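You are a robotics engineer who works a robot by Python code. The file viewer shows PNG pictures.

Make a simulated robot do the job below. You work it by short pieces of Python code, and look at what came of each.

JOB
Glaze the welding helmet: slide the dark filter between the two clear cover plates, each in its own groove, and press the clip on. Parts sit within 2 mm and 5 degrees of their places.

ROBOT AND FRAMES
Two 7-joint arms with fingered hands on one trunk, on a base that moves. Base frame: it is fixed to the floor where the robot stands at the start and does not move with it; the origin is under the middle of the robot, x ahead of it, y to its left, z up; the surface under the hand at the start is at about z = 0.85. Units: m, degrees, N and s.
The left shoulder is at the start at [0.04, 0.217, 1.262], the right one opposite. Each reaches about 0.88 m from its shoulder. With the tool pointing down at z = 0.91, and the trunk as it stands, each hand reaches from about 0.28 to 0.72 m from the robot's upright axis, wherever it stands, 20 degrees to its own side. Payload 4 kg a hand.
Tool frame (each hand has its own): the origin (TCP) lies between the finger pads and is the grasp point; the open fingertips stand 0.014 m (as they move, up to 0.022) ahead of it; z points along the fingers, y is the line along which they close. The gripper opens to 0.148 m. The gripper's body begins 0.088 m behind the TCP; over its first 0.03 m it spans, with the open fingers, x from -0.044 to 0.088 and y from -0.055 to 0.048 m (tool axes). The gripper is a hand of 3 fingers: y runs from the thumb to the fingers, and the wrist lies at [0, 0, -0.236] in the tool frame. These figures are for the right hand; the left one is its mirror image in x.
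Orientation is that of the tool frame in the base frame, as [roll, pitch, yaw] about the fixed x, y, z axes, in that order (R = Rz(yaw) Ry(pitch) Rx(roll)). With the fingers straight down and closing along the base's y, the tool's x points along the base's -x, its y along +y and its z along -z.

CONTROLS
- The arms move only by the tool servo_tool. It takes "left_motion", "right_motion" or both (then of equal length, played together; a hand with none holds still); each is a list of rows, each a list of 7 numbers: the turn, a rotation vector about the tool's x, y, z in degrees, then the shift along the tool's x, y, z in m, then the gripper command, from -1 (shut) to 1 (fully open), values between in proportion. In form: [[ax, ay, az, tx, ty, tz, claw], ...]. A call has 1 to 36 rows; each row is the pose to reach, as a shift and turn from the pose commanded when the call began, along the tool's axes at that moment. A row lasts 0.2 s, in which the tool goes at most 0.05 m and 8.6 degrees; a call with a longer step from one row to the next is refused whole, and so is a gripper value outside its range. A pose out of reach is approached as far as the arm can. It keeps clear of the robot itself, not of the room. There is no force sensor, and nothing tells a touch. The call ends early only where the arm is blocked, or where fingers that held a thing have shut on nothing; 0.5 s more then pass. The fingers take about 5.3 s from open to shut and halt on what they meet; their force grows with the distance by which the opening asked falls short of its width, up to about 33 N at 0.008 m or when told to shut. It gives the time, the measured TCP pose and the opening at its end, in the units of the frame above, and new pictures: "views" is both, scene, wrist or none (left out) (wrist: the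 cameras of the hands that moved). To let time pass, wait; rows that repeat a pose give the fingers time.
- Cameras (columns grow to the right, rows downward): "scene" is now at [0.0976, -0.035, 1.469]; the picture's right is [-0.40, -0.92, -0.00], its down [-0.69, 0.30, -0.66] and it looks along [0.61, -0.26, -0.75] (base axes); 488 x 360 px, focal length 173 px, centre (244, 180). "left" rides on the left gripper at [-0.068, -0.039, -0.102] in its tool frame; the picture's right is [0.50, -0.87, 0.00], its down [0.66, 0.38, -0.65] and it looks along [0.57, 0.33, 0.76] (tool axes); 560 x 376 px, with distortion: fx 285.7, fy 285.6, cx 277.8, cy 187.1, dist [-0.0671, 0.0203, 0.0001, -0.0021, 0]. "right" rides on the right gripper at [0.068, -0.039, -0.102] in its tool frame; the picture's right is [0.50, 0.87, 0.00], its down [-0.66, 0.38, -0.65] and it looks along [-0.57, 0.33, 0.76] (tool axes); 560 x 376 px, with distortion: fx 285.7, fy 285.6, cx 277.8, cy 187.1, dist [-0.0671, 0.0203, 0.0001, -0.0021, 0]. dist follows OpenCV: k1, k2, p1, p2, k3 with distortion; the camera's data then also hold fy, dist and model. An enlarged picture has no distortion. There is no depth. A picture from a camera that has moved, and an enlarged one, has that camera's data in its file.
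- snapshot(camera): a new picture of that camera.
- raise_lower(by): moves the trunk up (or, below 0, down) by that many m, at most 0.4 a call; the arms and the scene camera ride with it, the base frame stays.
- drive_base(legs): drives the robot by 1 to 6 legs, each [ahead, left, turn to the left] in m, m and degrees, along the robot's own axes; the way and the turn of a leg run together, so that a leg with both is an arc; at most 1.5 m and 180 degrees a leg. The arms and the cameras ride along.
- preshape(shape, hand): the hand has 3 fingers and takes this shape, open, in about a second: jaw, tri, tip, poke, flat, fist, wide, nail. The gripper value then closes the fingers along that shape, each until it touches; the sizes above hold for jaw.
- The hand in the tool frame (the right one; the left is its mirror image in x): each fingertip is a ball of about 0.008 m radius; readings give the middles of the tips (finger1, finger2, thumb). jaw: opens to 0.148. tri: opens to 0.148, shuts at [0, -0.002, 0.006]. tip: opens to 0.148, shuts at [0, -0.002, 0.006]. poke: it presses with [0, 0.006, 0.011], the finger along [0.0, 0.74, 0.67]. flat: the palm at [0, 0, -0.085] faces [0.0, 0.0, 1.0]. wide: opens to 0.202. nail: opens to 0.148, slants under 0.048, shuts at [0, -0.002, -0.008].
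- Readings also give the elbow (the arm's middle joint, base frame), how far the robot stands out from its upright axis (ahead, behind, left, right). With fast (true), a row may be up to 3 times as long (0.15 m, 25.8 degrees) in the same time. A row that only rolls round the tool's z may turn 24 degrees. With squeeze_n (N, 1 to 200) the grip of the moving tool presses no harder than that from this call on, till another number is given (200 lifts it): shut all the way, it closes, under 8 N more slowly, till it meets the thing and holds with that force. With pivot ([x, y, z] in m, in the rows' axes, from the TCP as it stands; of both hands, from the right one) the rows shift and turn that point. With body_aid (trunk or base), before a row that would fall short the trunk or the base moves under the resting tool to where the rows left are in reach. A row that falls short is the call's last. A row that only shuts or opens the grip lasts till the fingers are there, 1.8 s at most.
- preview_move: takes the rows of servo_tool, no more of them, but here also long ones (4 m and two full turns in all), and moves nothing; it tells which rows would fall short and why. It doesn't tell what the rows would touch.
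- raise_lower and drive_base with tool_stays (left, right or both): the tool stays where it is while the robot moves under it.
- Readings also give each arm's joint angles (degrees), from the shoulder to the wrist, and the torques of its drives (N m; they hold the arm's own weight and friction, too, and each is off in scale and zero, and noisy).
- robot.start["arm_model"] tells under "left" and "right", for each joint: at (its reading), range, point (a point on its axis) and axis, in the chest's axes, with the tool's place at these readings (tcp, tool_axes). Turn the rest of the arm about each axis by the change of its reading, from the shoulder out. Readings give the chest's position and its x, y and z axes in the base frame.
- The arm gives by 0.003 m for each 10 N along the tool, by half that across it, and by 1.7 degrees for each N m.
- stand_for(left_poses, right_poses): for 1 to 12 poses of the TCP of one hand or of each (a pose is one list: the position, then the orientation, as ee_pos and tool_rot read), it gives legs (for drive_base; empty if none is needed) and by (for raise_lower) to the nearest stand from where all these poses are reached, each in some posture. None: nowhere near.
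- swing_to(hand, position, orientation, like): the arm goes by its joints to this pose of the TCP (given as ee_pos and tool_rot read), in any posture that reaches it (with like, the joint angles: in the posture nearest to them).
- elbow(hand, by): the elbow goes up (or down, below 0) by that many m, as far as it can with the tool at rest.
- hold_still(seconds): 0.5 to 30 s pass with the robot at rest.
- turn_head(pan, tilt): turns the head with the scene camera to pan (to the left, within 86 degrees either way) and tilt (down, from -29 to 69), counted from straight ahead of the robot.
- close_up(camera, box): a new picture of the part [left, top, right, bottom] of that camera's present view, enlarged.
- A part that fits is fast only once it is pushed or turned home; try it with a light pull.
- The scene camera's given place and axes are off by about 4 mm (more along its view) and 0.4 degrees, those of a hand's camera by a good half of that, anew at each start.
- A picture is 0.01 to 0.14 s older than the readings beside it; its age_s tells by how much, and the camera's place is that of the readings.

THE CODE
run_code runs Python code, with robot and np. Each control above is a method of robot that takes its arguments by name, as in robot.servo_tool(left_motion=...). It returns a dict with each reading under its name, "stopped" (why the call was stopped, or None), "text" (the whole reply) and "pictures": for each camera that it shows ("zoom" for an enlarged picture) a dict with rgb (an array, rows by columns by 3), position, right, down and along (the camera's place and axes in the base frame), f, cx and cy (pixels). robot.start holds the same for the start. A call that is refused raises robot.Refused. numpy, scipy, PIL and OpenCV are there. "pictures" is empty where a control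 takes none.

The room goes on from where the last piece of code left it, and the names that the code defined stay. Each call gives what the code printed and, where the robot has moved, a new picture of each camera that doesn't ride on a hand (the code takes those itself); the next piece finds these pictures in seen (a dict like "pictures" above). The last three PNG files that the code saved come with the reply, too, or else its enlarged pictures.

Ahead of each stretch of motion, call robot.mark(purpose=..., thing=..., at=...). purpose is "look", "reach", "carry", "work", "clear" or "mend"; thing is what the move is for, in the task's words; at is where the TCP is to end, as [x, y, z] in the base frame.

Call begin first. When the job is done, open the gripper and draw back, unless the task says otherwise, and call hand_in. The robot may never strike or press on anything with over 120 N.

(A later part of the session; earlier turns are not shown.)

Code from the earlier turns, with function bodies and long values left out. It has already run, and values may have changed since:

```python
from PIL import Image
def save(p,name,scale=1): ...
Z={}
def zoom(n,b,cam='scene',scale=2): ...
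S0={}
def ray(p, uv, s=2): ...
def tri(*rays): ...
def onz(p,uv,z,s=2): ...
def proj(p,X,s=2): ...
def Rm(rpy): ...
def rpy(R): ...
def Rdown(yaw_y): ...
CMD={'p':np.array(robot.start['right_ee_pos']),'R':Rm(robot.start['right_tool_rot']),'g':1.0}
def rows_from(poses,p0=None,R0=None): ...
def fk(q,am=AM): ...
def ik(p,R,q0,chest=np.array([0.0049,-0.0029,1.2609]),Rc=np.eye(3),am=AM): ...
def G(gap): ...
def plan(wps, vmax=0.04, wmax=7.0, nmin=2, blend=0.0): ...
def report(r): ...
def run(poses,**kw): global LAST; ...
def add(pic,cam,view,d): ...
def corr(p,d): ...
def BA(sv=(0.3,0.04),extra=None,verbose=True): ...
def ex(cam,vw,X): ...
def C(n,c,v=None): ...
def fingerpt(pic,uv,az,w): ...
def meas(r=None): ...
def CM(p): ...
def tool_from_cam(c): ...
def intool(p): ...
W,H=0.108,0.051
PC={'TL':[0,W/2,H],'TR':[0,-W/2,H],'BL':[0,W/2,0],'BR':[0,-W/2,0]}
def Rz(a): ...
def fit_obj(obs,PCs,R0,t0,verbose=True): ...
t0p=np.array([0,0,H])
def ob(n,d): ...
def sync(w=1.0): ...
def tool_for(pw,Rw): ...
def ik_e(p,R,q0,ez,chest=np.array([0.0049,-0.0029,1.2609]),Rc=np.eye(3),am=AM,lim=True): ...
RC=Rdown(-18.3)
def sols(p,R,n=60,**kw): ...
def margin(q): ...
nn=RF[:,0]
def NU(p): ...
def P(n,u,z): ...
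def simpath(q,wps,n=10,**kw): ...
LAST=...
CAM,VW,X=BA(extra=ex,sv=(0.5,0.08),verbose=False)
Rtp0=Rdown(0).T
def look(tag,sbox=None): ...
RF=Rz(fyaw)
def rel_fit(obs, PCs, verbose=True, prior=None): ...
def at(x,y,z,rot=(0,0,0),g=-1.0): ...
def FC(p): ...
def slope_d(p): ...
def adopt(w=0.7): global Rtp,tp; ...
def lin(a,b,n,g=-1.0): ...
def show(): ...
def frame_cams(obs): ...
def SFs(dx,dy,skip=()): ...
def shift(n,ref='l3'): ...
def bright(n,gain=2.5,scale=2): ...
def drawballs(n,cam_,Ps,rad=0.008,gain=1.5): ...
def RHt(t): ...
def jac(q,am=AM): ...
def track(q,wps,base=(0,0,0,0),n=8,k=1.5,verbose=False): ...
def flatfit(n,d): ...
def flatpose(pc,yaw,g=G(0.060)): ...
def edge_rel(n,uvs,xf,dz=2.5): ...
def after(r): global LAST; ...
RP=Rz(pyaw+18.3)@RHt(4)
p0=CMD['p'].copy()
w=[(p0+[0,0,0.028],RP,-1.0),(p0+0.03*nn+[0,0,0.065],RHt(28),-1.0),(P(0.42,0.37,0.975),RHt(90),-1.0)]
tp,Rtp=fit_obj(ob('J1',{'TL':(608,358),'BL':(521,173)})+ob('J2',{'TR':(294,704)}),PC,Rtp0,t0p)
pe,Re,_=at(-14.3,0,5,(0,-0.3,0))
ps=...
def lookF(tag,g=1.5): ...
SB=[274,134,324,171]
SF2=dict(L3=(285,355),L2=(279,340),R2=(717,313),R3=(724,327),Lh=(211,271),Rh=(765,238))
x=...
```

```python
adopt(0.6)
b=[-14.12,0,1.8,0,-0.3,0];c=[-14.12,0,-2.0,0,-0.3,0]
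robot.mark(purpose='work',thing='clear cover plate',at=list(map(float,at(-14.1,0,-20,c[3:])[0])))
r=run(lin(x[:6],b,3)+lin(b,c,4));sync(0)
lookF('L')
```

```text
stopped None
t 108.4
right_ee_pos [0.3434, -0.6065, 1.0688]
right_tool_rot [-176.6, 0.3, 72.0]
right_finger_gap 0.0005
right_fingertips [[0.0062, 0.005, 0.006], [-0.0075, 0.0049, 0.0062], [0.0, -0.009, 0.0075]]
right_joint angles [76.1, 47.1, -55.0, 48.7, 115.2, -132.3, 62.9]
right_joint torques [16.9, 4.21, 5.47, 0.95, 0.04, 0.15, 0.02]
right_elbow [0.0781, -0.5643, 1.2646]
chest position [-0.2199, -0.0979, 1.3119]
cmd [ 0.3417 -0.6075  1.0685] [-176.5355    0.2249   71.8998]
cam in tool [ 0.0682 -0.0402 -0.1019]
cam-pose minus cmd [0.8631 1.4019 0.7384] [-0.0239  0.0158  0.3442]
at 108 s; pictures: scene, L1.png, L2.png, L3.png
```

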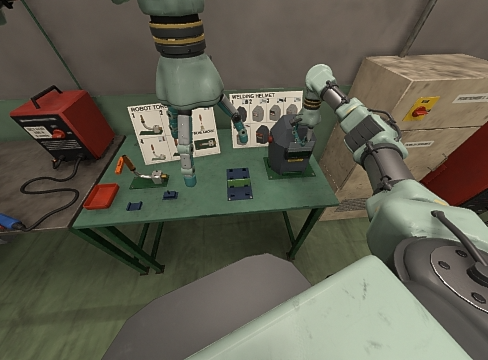

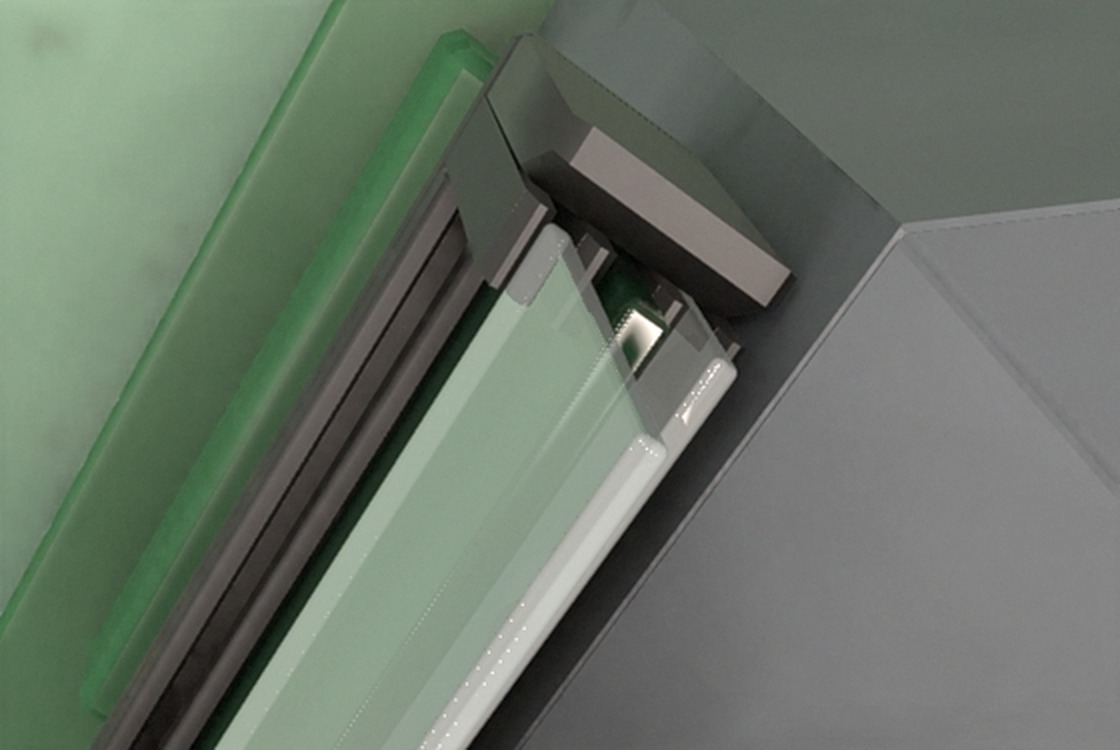

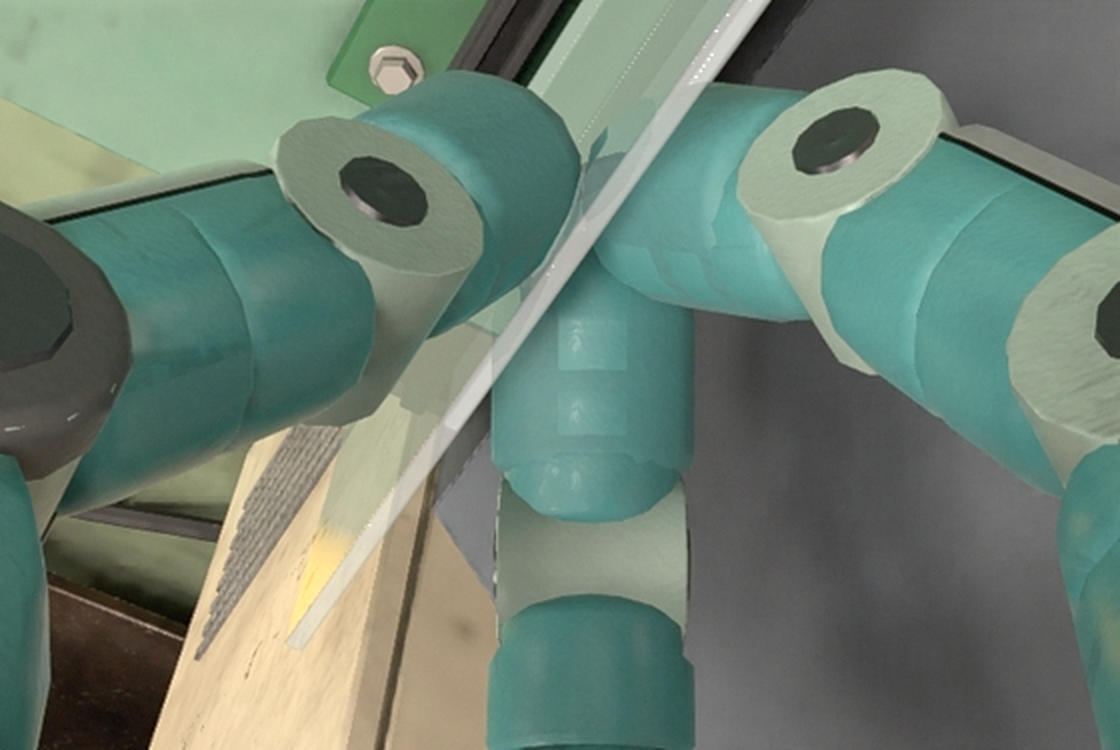

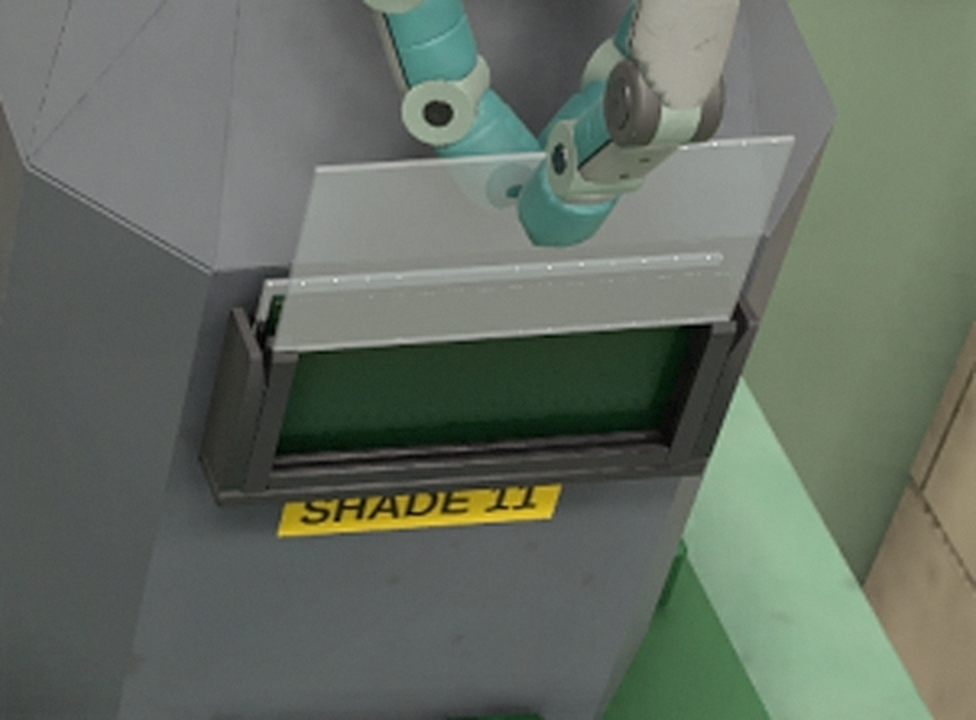

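```python
x,pa,Ra,tp2,Rtp2=rel_fit({'L1':('r',dict(Lfo=(595,126),Lfi=(570,164),Lbo=(791,272),Lbi=(766,308),L3o=(545,207),L3i=(495,287),L2o=(606,250),L1o=(679,305),L0o=(739,346),Lh=(902,228),BL=(559,227),TL=(654,439))),
'L2':('r',dict(TR=(292,648),Rh=(433,511))),
'L3':('s',dict(TL=(316,169),TR=(794,137),BL=(274,351),BR=(728,320),**{k:v for k,v in SF2.items() if k[1]!='2'}))},PC)
show()
```

```text
from readings [-13.74   1.56  -1.26  -0.03  -0.29   0.34]
fit [-14.71  -0.02  -0.61  -0.06  -0.49   0.35] sd [0.18 0.11 0.22 0.13 0.2  0.12]
res [-0.8  0.8  0.4 -0.3 -1.4 -0.  -0.7 -1.5 -0.1  0.1  0.5 -1.2  0.1  0.7  1.1  0.2 -0.1  0.5  0.5  0.3  0.  -0.   0.   0.1 -0.1  1.5  0.5 -1.5  0.2
  0.2  0.4  0.6 -1.5  0.7 -0.2  0.1 -0.7 -1.7 -1.3 -2.   0.7  2.1  2.3  0.1 -1.   0.7  0.3  0.4 -0.2 -0.9 -0.4  0.4 -0.6  0.1  0.4 -0.4]
TL [-15.4741  54.0325  50.3243]
TR [-14.8072 -53.9654  50.445 ]
BL [-15.0412  53.9781  -0.6739]
BR [-14.3743 -54.0198  -0.5531]
err [-0.5099  0.0053  1.0281] top mid in tool [ 0.001  -0.0032 -0.0013] [ 0.1843 -4.088   0.0451]
at 108 s; pictures: none, as the robot has not moved
```

```python
adopt(0.8)
b=[-14.05,0,-1.5,0,-0.3,-0.1];c=[-14.05,0,-6,0,-0.3,-0.1]
r=run(lin(x[:6],b,2)+lin(b,c,3));sync(0)
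lookF('M')
```

```text
stopped None
t 109.7
right_ee_pos [0.3443, -0.6071, 1.0633]
right_tool_rot [-176.5, 0.3, 71.7]
right_finger_gap 0.0005
right_fingertips [[0.0062, 0.005, 0.006], [-0.0075, 0.0049, 0.0062], [0.0, -0.009, 0.0075]]
right_joint angles [75.5, 46.9, -54.9, 48.1, 114.4, -131.2, 62.4]
right_joint torques [17.1, 3.85, 5.4, 1.06, -0.03, 0.14, -0.07]
right_elbow [0.0792, -0.561, 1.2621]
chest position [-0.2199, -0.0979, 1.3119]
cmd [ 0.342  -0.6077  1.0641] [-176.212     0.1853   71.8651]
cam in tool [ 0.0665 -0.0407 -0.1013]
cam-pose minus cmd [ 0.419  -0.4826 -0.9395] [-0.1212 -0.3287 -0.1985]
at 110 s; pictures: scene, M1.png, M2.png, M3.png
```

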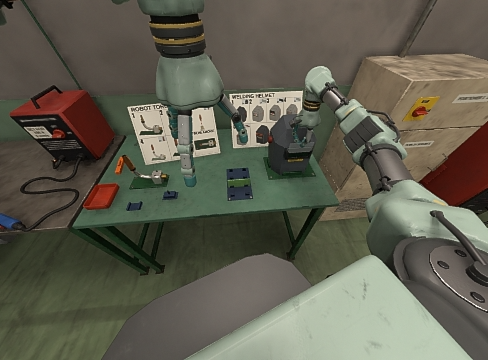

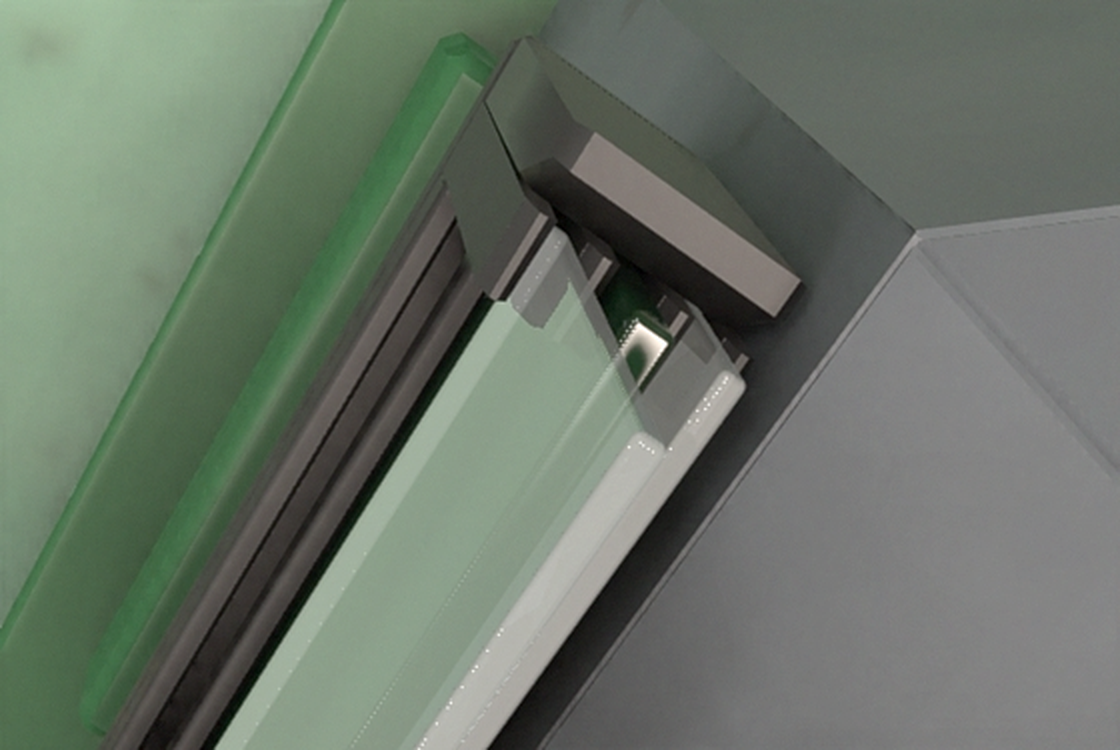

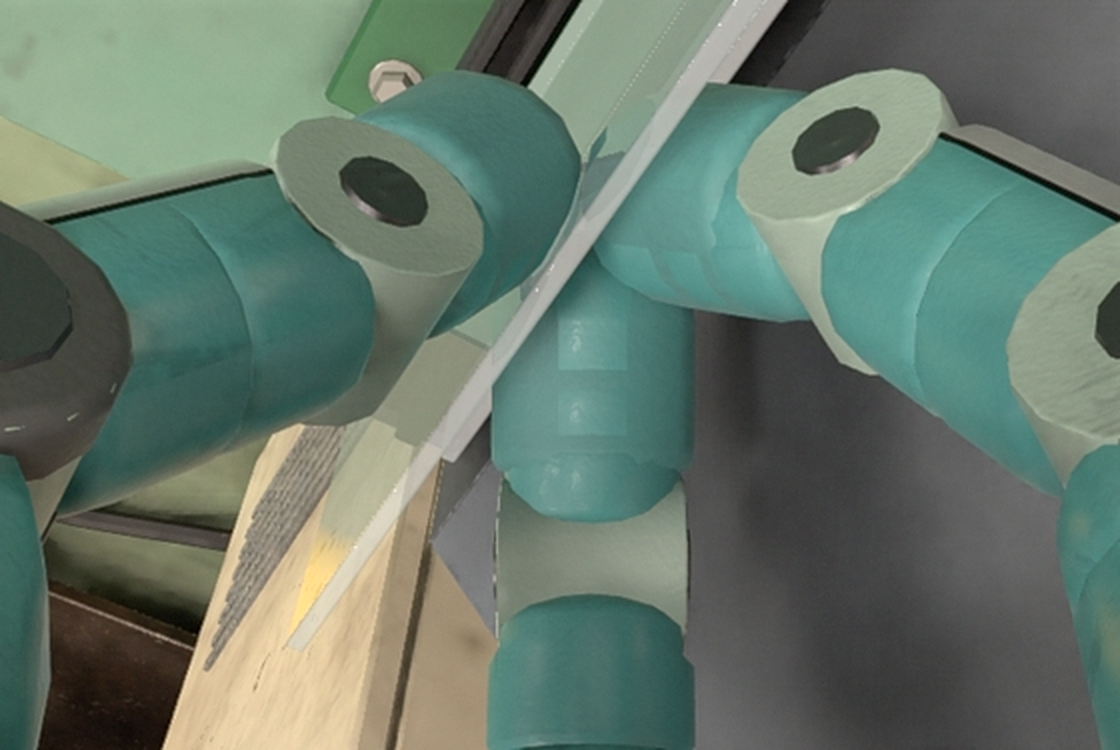

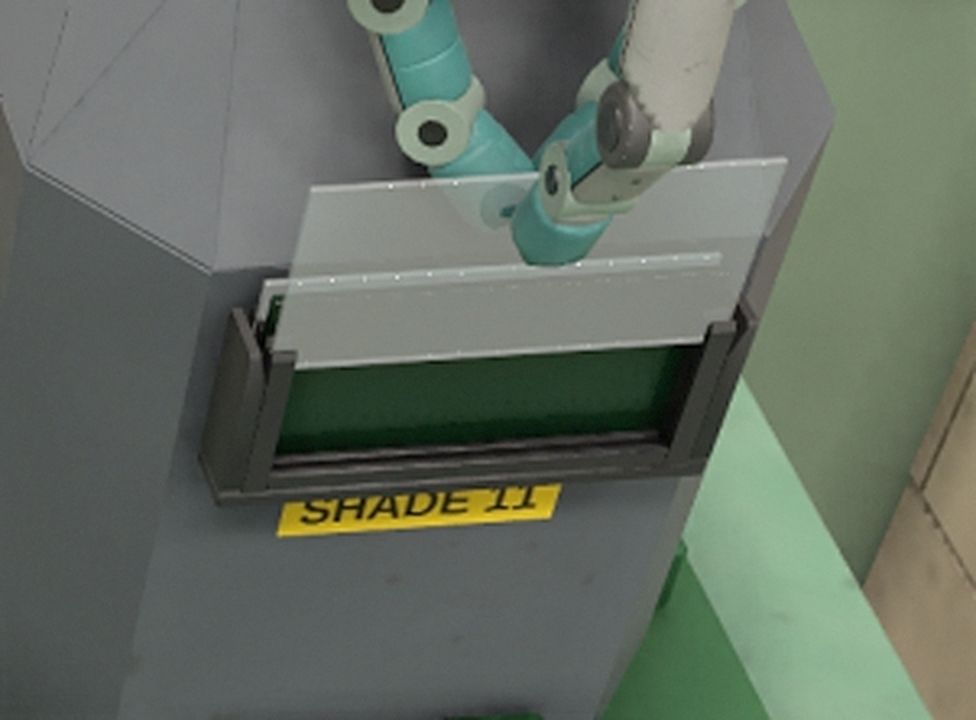

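```python
d_=[-14.05,0,-20,0,-0.2,-0.1]
r=run(lin(c,d_,5));sync(0)
robot.mark(purpose='clear',thing='clear cover plate',at=list(map(float,CMD['p']+[0,0,0.02])))
p0=CMD['p'].copy();R0=CMD['R'].copy()
lookF('N')
```

```text
stopped None
t 111.0
right_ee_pos [0.3443, -0.6068, 1.0484]
right_tool_rot [-176.5, 0.3, 71.7]
right_finger_gap 0.0005
right_fingertips [[0.0062, 0.005, 0.006], [-0.0075, 0.0049, 0.0062], [0.0, -0.009, 0.0075]]
right_joint angles [73.9, 46.7, -54.4, 48.0, 112.6, -128.9, 60.7]
right_joint torques [17.11, 3.86, 5.38, 0.94, -0.02, 0.13, -0.03]
right_elbow [0.0768, -0.5616, 1.2571]
chest position [-0.2199, -0.0979, 1.3119]
cmd [ 0.342  -0.6077  1.0501] [-176.112     0.1855   71.8655]
cam in tool [ 0.0677 -0.0397 -0.1024]
cam-pose minus cmd [ 1.4257  0.7184 -0.8173] [-0.1032 -0.3194 -0.292 ]
at 111 s; pictures: scene, N1.png, N2.png, N3.png
```

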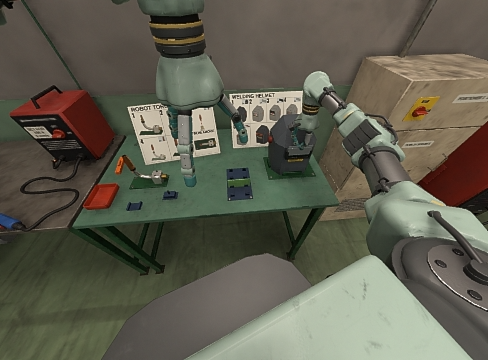

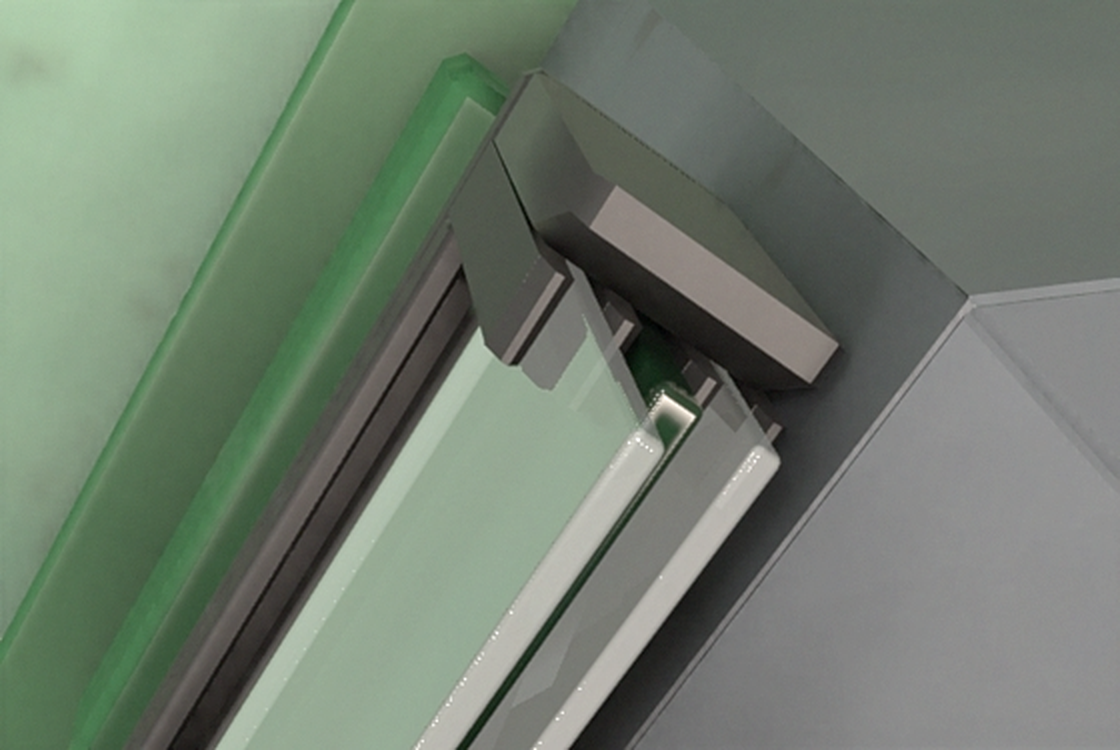

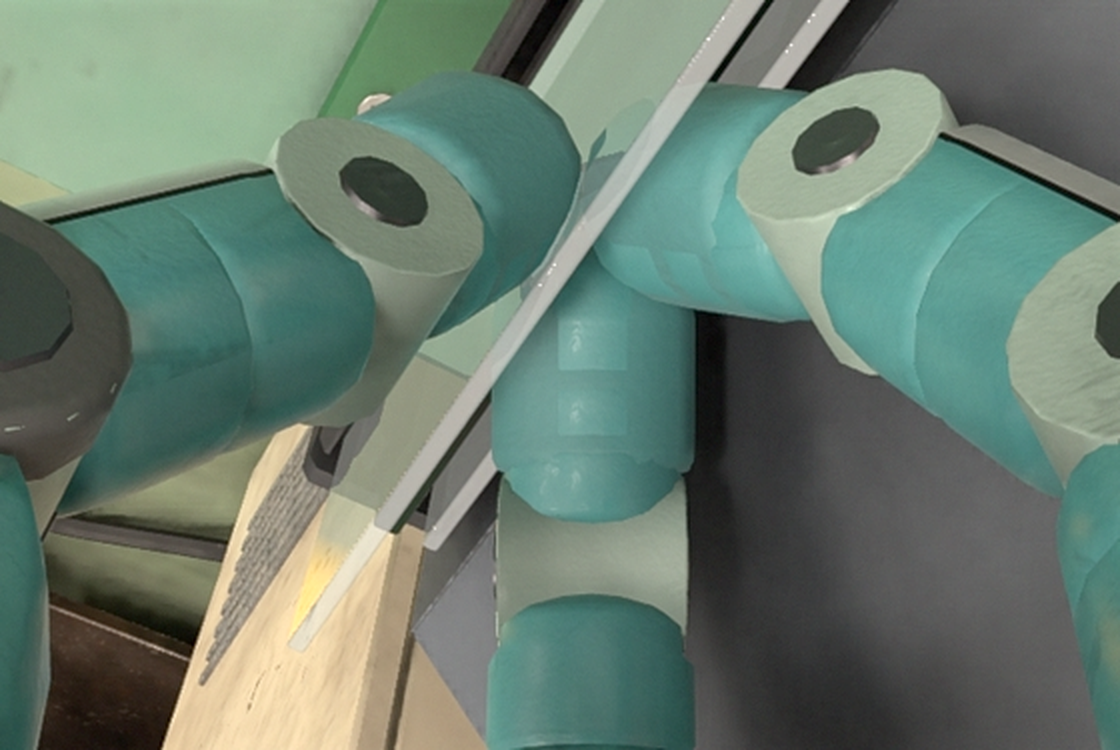

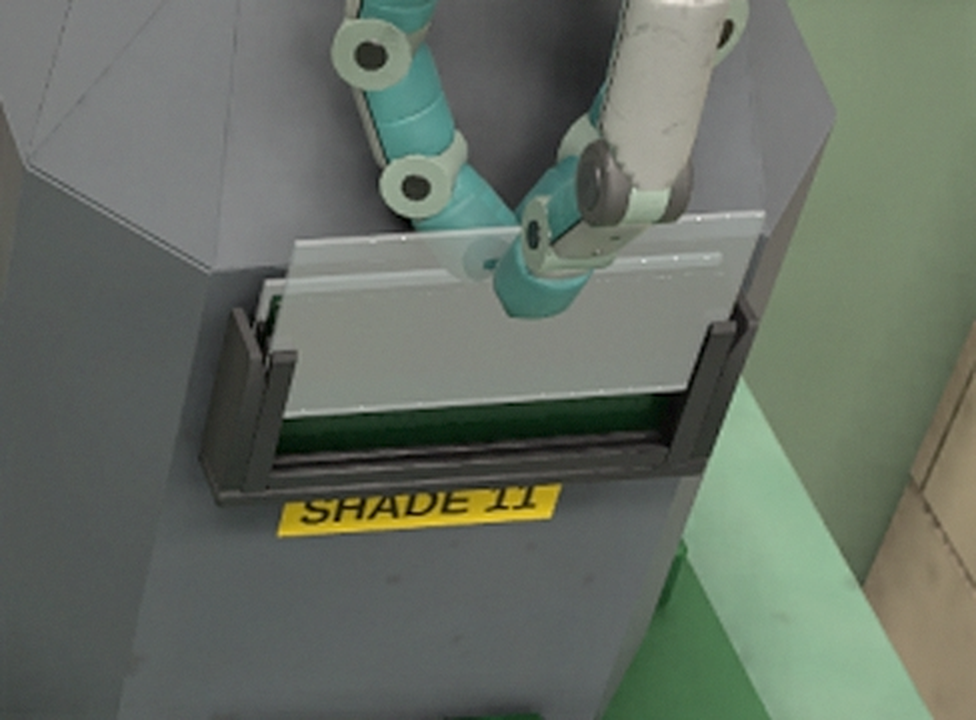

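```python
r=run([(p0,R0,G(0.015)),(p0+[0,0,0.004],R0,G(0.015)),(p0+[0,0,0.012],R0,G(0.015)),(p0+[0,0,0.02],R0,G(0.015))]);sync(0)
lookF('O')
```

```text
stopped None
t 113.1
right_ee_pos [0.3429, -0.6067, 1.0686]
right_tool_rot [-176.5, 0.4, 71.7]
right_finger_gap 0.0157
right_fingertips [[0.0131, 0.0079, 0.0062], [-0.0131, 0.0074, 0.0064], [-0.0005, -0.0154, 0.0054]]
right_joint angles [76.2, 46.9, -55.1, 48.3, 115.1, -132.2, 63.3]
right_joint torques [17.79, 3.24, 4.83, 0.4, 0.17, -0.04, 0.03]
right_elbow [0.0791, -0.5618, 1.2669]
chest position [-0.2201, -0.0978, 1.3119]
cmd [ 0.342  -0.6077  1.0701] [-176.112     0.1855   71.8655]
cam in tool [ 0.0688 -0.0394 -0.1012]
cam-pose minus cmd [ 0.6328  1.7274 -1.8679] [-0.2112 -0.3603 -0.2661]
at 113 s; pictures: scene, O1.png, O2.png, O3.png
```

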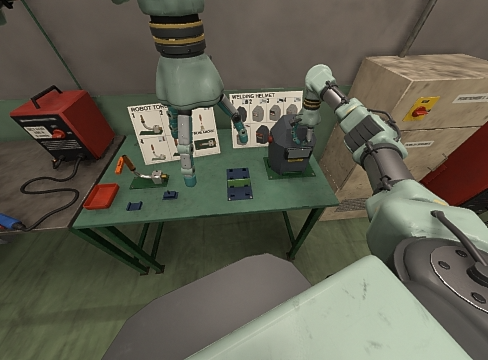

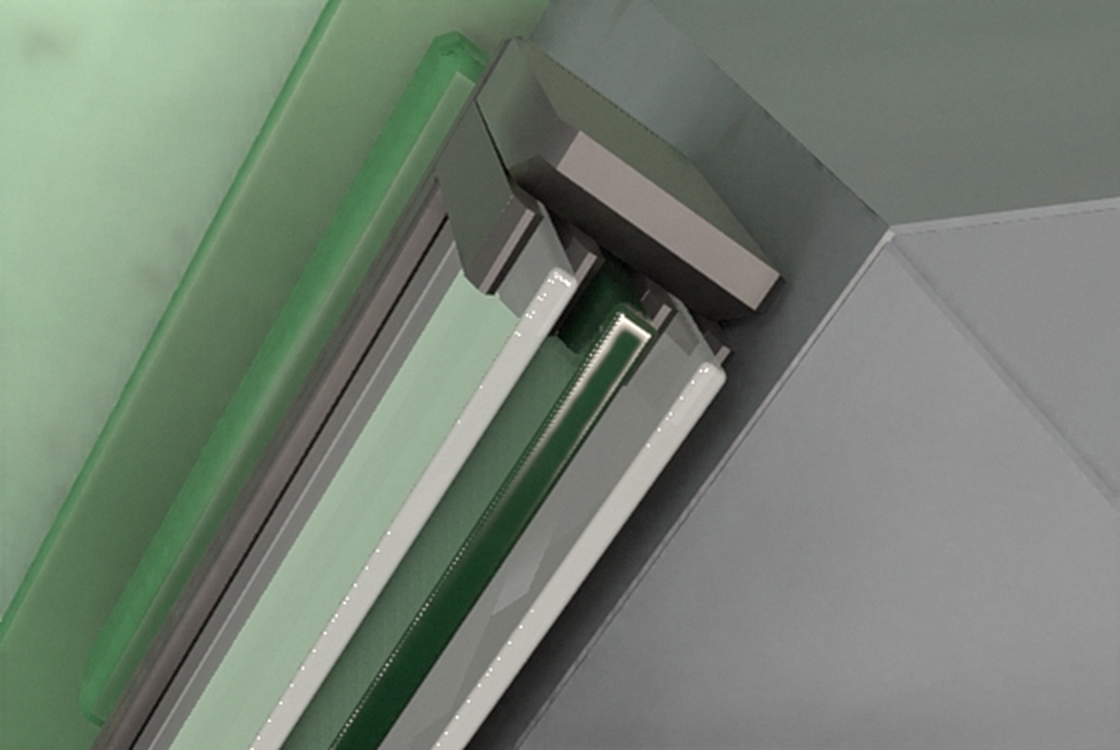

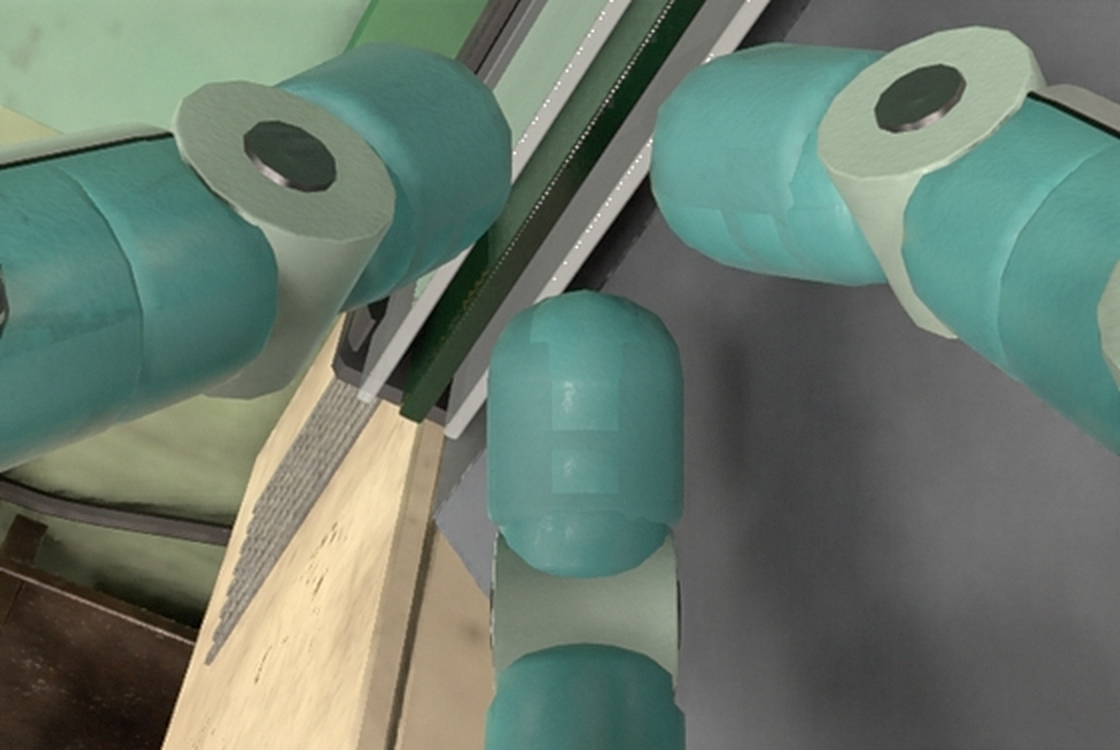

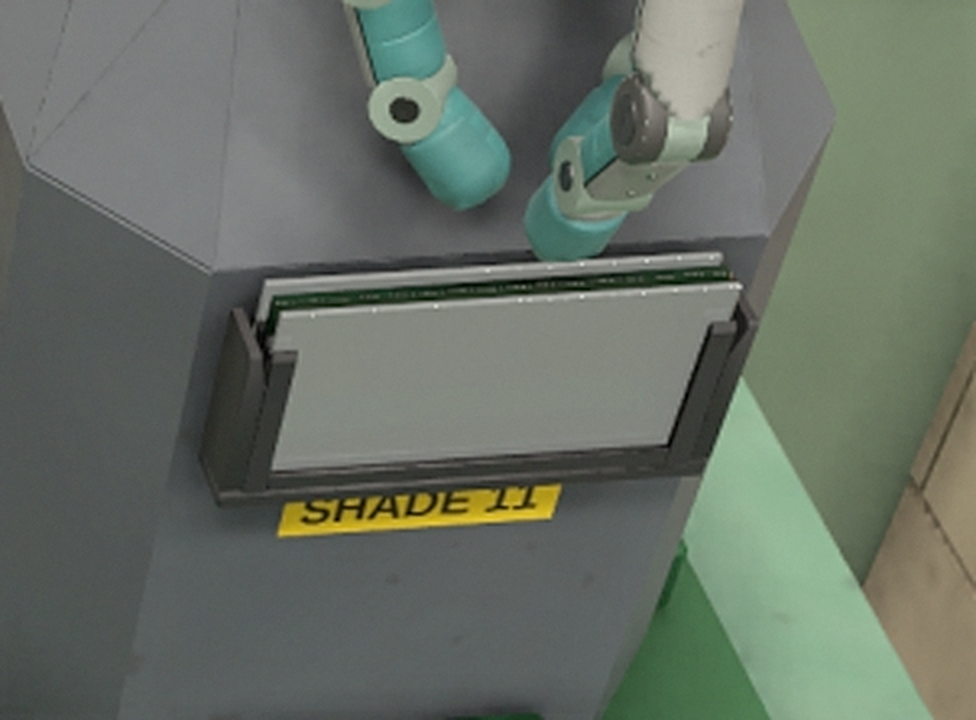

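```python
dr,ds=frame_cams({'O1':('r',dict(Lfo=(581,130),Lfi=(556,169),Lbo=(780,274),Lbi=(754,311),L3o=(531,212),L3i=(482,291),L2o=(593,255),L1o=(667,309),L0o=(727,349),Lh=(890,230))),'O2':('r',dict(Rh=(434,520))),'O3':('s',{k:v for k,v in SF2.items() if k[1]!='2'})})
for n,a,b_ in (('O1',(567,272),(283,312)),('O2',(363,400),(742,285)),('O1',(637,316),(274,299)),('O2',(409,419),(732,271)),('O1',(716,366),(265,283)),('O2',(450,437),(721,255))):
    X_,e=tri(ray(corr(Z[n],dr),a),ray(corr(Z['O3'],ds),b_));print(FC(X_),e)
zoom('P1',[0,75,175,215],'scene')
zoom('P2',[100,145,150,182],'scene')
im=Image.fromarray(S0['scene']['rgb']).crop((0,80,200,230)).resize((1000,750),Image.LANCZOS);im.save('P3.png')
```

```text
max res 2.4
[-14.772   53.8148  10.7023] [0.25, 0.25]
[-14.4719 -54.0272   9.419 ] [0.46, 0.46]
[-9.2233 54.1097 10.0703] [0.08, 0.08]
[ -8.3317 -54.192    8.7768] [0.36, 0.36]
[-2.9014 54.3726  9.7515] [0.0, 0.0]
[ -3.0191 -53.3992   9.456 ] [0.25, 0.25]
at 113 s; pictures: P1.png, P2.png, P3.png
```

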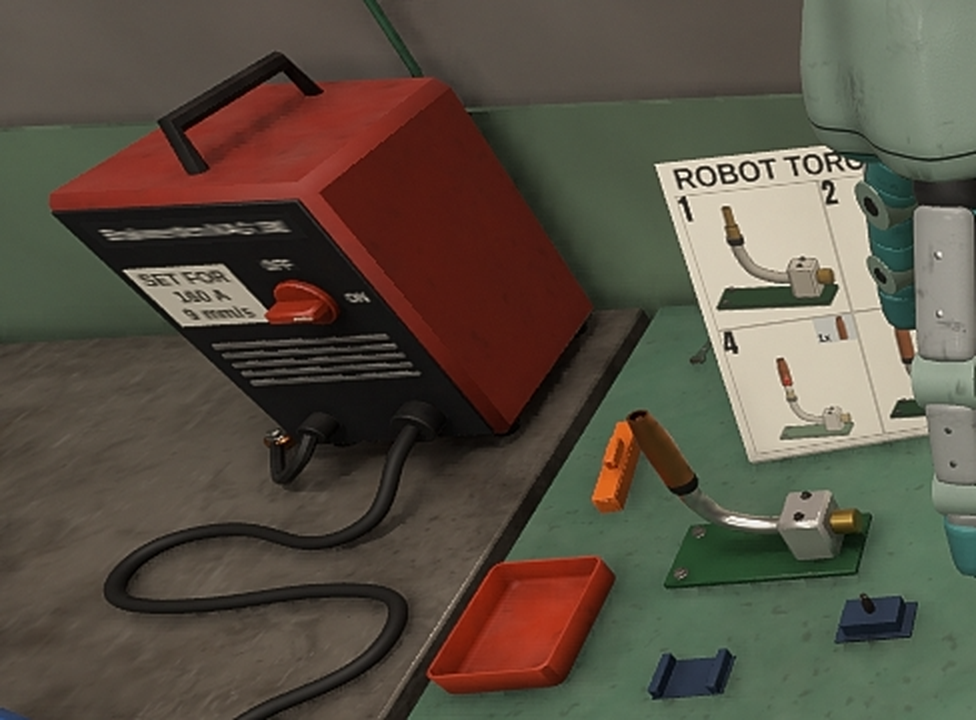

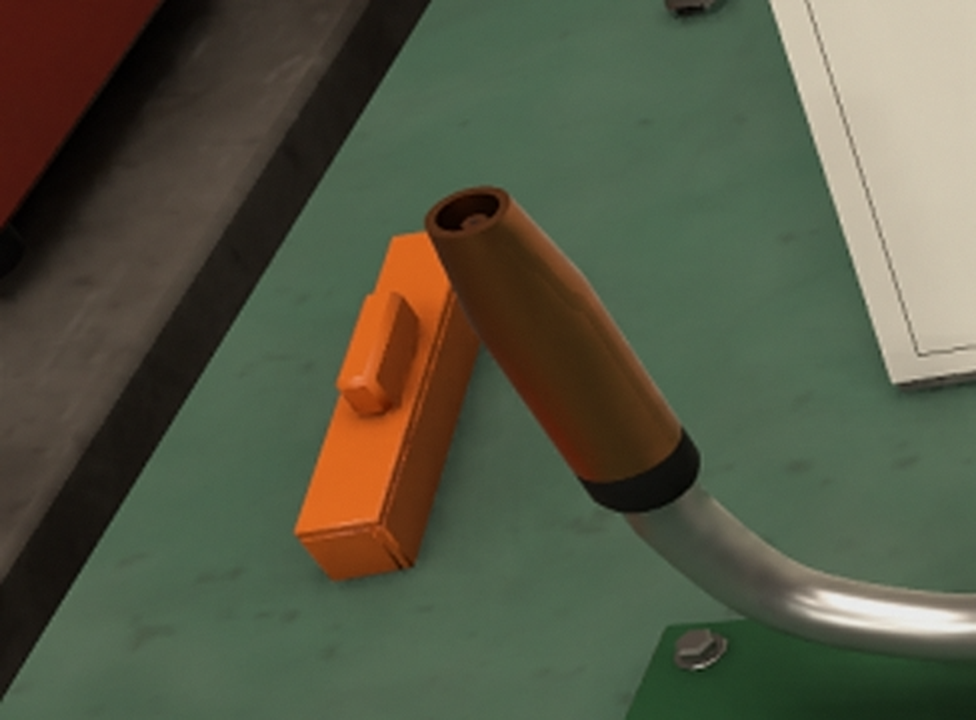

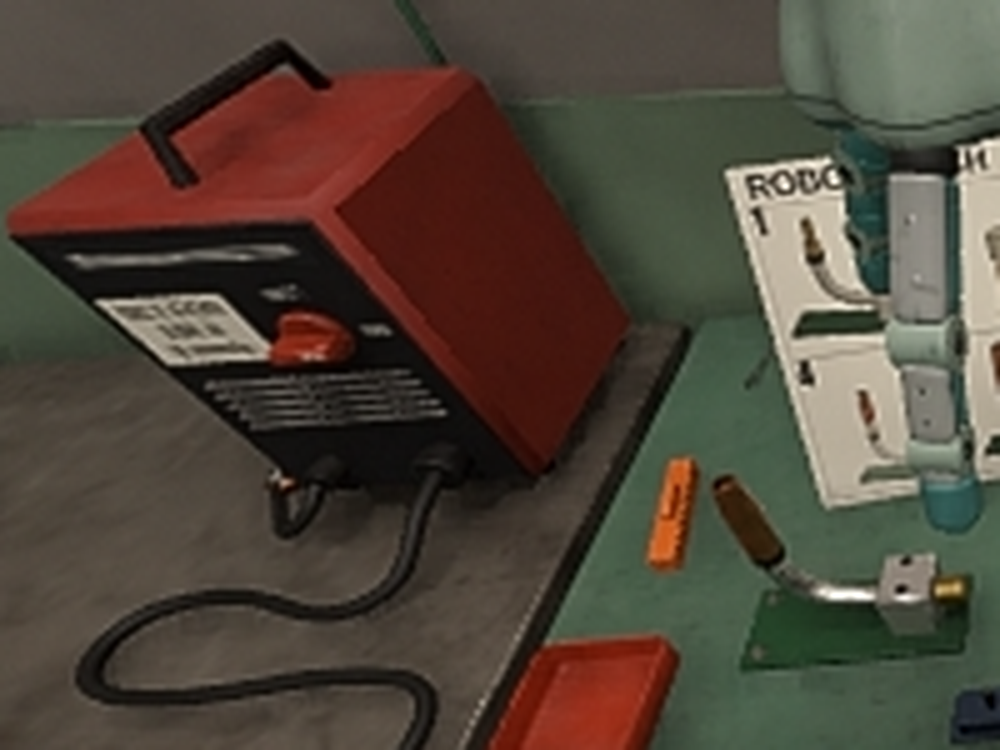

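```python
Z['s0']=S0['scene']
def r0(uv): return ray(C('s0','s'),(uv[0]/5,80+uv[1]/5),1)
for k,a,b_ in [('welder top',(318,198),(335,208)),('welder bot',(513,428),(542,474)),('sheet top',(655,164),(724,168)),('sheet bot',(750,461),(826,506))]:
    X_,e=tri(ray(C('P1','s'),a),r0(b_));print(k,X_,NU(X_),e)
for k,a,b_,c_ in [('nozzle',(468,211),(675,264),None),('NL',(295,533),(383,568),(789,295)),('NR',(383,522),(483,551),(731,260)),('NRb',(414,566),(519,598),(708,191)),('NLb',(334,581),(423,617),None),('FL',(393,236),(468,183),(337,528)),('ribN',(354,377),(447,377),(607,412))]:
    rs=[ray(C('P2','s'),a),ray(C('clip','s'),b_)]+([ray(C('r_clip','r','r0'),c_)] if c_ else [])
    X_,e=tri(*rs);print(k,X_,NU(X_),e)
for k in X:
    if k[:2]=='cl': print(k,X[k])
cc_=np.mean([X[k] for k in ('clNL','clNR','clFL','clFR')],0);dl=X['clFL']+X['clFR']-X['clNL']-X['clNR'];cyaw=np.degrees(np.arctan2(dl[1],dl[0]))+90;print(cc_,NU(cc_),cyaw)
print(robot.stand_for(right_poses=[[*map(float,cc_+[0,0,0.01]),*map(float,rpy(Rdown(cyaw)))],[*map(float,cc_+[0,0,0.2]),*map(float,rpy(Rdown(cyaw)))]])['text'])
print(robot.stand_for(right_poses=[[*map(float,cc_+[0,0,0.01]),*map(float,rpy(Rdown(cyaw)))],[0.346,-0.608,1.04,*map(float,rpy(RC))],[0.346,-0.608,1.08,*map(float,rpy(RC))]])['text'])
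sc=corr(LAST['pictures']['scene'],CAM['s'])
for uv in [(289,545),(319,541),(582,516)]: print('foot',NU(onz(sc,uv,0.0)))
for uv in [(140,455),(0,462)]: print('edge',NU(onz(sc,uv,0.85)))
```

```text
welder top [1.005  0.378  1.0919] [ 0.8355 -0.6744  1.0919] [2.65, 2.65]
welder bot [0.862 0.316 0.884] [ 0.7192 -0.5707  0.884 ] [3.64, 3.64]
sheet top [0.898  0.0673 1.1121] [ 0.8315 -0.3459  1.1121] [0.56, 0.56]
sheet bot [0.7414 0.0888 0.8562] [ 0.676  -0.3171  0.8562] [1.07, 1.07]
nozzle [0.6086 0.1144 1.0299] [ 0.5419 -0.2997  1.0299] [0.09, 0.09]
NL [0.7285 0.2373 0.8661] [ 0.6172 -0.454   0.8661] [0.39, 0.41, 0.11]
NR [0.7251 0.2165 0.8654] [ 0.6205 -0.4332  0.8654] [0.19, 0.14, 0.33]
NRb [0.7246 0.2166 0.8486] [ 0.62   -0.4332  0.8486] [0.32, 0.39, 0.23]
NLb [0.7272 0.2366 0.8486] [ 0.6161 -0.453   0.8486] [0.19, 0.19]
FL [0.8529 0.2181 0.8664] [ 0.7413 -0.4749  0.8664] [0.4, 0.43, 0.08]
ribN [0.7696 0.2176 0.8799] [ 0.6624 -0.4482  0.8799] [1.2, 0.56, 0.65]
clFL [0.8531 0.2182 0.8663]
clFR [0.8501 0.198  0.8658]
clNL [0.7285 0.2371 0.8662]
clNR [0.7253 0.2166 0.8656]
clNRb [0.7245 0.2162 0.8489]
[0.7892 0.2175 0.866 ] [ 0.681  -0.4543  0.866 ] 81.47316190784562
legs: [[0.375, 0.375, 0.0], [0.0, 0.0, 30.0]]
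by: -0.1
legs: [[0.3, 0.075, 0.0], [0.0, 0.0, 60.0]]
by: -0.1
foot [ 0.3632 -0.5963 -0.    ]
foot [ 0.3673 -0.4805  0.    ]
foot [0.3651 0.594  0.    ]
edge [ 0.3185 -0.5264  0.85  ]
edge [ 0.3287 -0.8046  0.85  ]
at 113 s; pictures: scene
```

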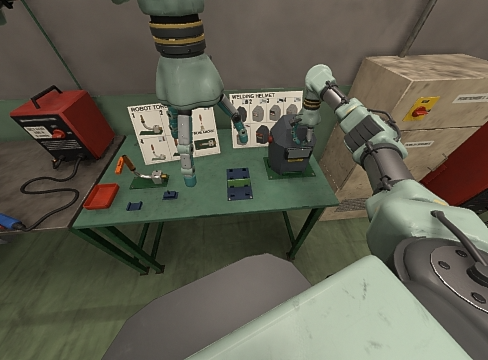

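```python
sync(0.5)
robot.mark(purpose='reach',thing='clip',at=[float(cc_[0]),float(cc_[1]),0.882])
w=[(P(0.47,0.45,1.11),Rdown(0),G(0.03)),(P(0.41,0.39,1.14),Rdown(51.5),G(0.048))]
ps=plan(w,vmax=0.03,wmax=8,blend=1)
print(len(ps),robot.preview_move(right_motion=rows_from(ps))['text'])
r=run(ps)
bx,by,bh=r['robot x, y, heading']
def drive_to(n,u,h,first_turn=False):
    bx,by,bh=LAST['robot x, y, heading'];d=P(n,u,0)-[bx,by,0]
    if first_turn:
        d=Rz(h).T@d;legs=[[0,0,h-bh],[d[0],d[1],0]]
    else:
        d=Rz(bh).T@d;legs=[[d[0],d[1],0],[0,0,h-bh]]
    legs=[[float(v) for v in l] for l in legs];print(legs)
    r=robot.drive_base(legs=legs);print(r['stopped'],r['robot x, y, heading'],NU(np.array(r['right_ee_pos'])),r['right_tool_rot']);after(r);return r
r=drive_to(-0.01,-0.35,30)
save(LAST['pictures']['scene'],'s.png',2);Z['Q1']=LAST['pictures']['right'];save(Z['Q1'],'Q1.png',2)
u,v=proj(LAST['pictures']['scene'],cc_,1)[0];zoom('Q3',[int(u-24),int(v-18),int(u+24),int(v+18)],'scene')
```

```text
cam-pose minus cmd [ 0.6328  1.7274 -1.8679] [-0.2112 -0.3603 -0.2661]
10 every row is in reach
right fingertips at the last pose, as now bent (base frame): [[0.263, -0.485, 1.134], [0.283, -0.501, 1.134], [0.258, -0.512, 1.135]]
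stopped None
t 115.7
right_ee_pos [0.2676, -0.4987, 1.1415]
right_tool_rot [180.0, -0.1, 141.6]
right_finger_gap 0.0468
right_fingertips [[0.0287, 0.0164, 0.0065], [-0.0271, 0.0166, 0.0061], [-0.0004, -0.0326, 0.0057]]
right_joint angles [79.8, 59.2, -61.8, 93.4, 140.6, -141.3, 35.8]
right_joint torques [13.85, 3.29, 7.37, -0.64, -0.04, 0.11, -0.06]
right_elbow [0.025, -0.6133, 1.2889]
chest position [-0.2203, -0.0978, 1.3118]
cmd [ 0.2668 -0.499   1.14  ] [180.    0.  141.5]
cam in tool [ 0.0679 -0.04   -0.1015]
[[0.3293875899267157, 0.42634969107137033, 0.0], [0.0, 0.0, 29.6]]
None [0.1048, 0.3339, 29.9] [ 0.6233 -0.453   1.1407] [180.0, -0.2, 171.4]
cam-pose minus cmd [466.1797 732.3655   0.8711] [ 0.1332  0.2413 29.9743]
at 121 s; pictures: scene, s.png, Q1.png, Q3.png
```

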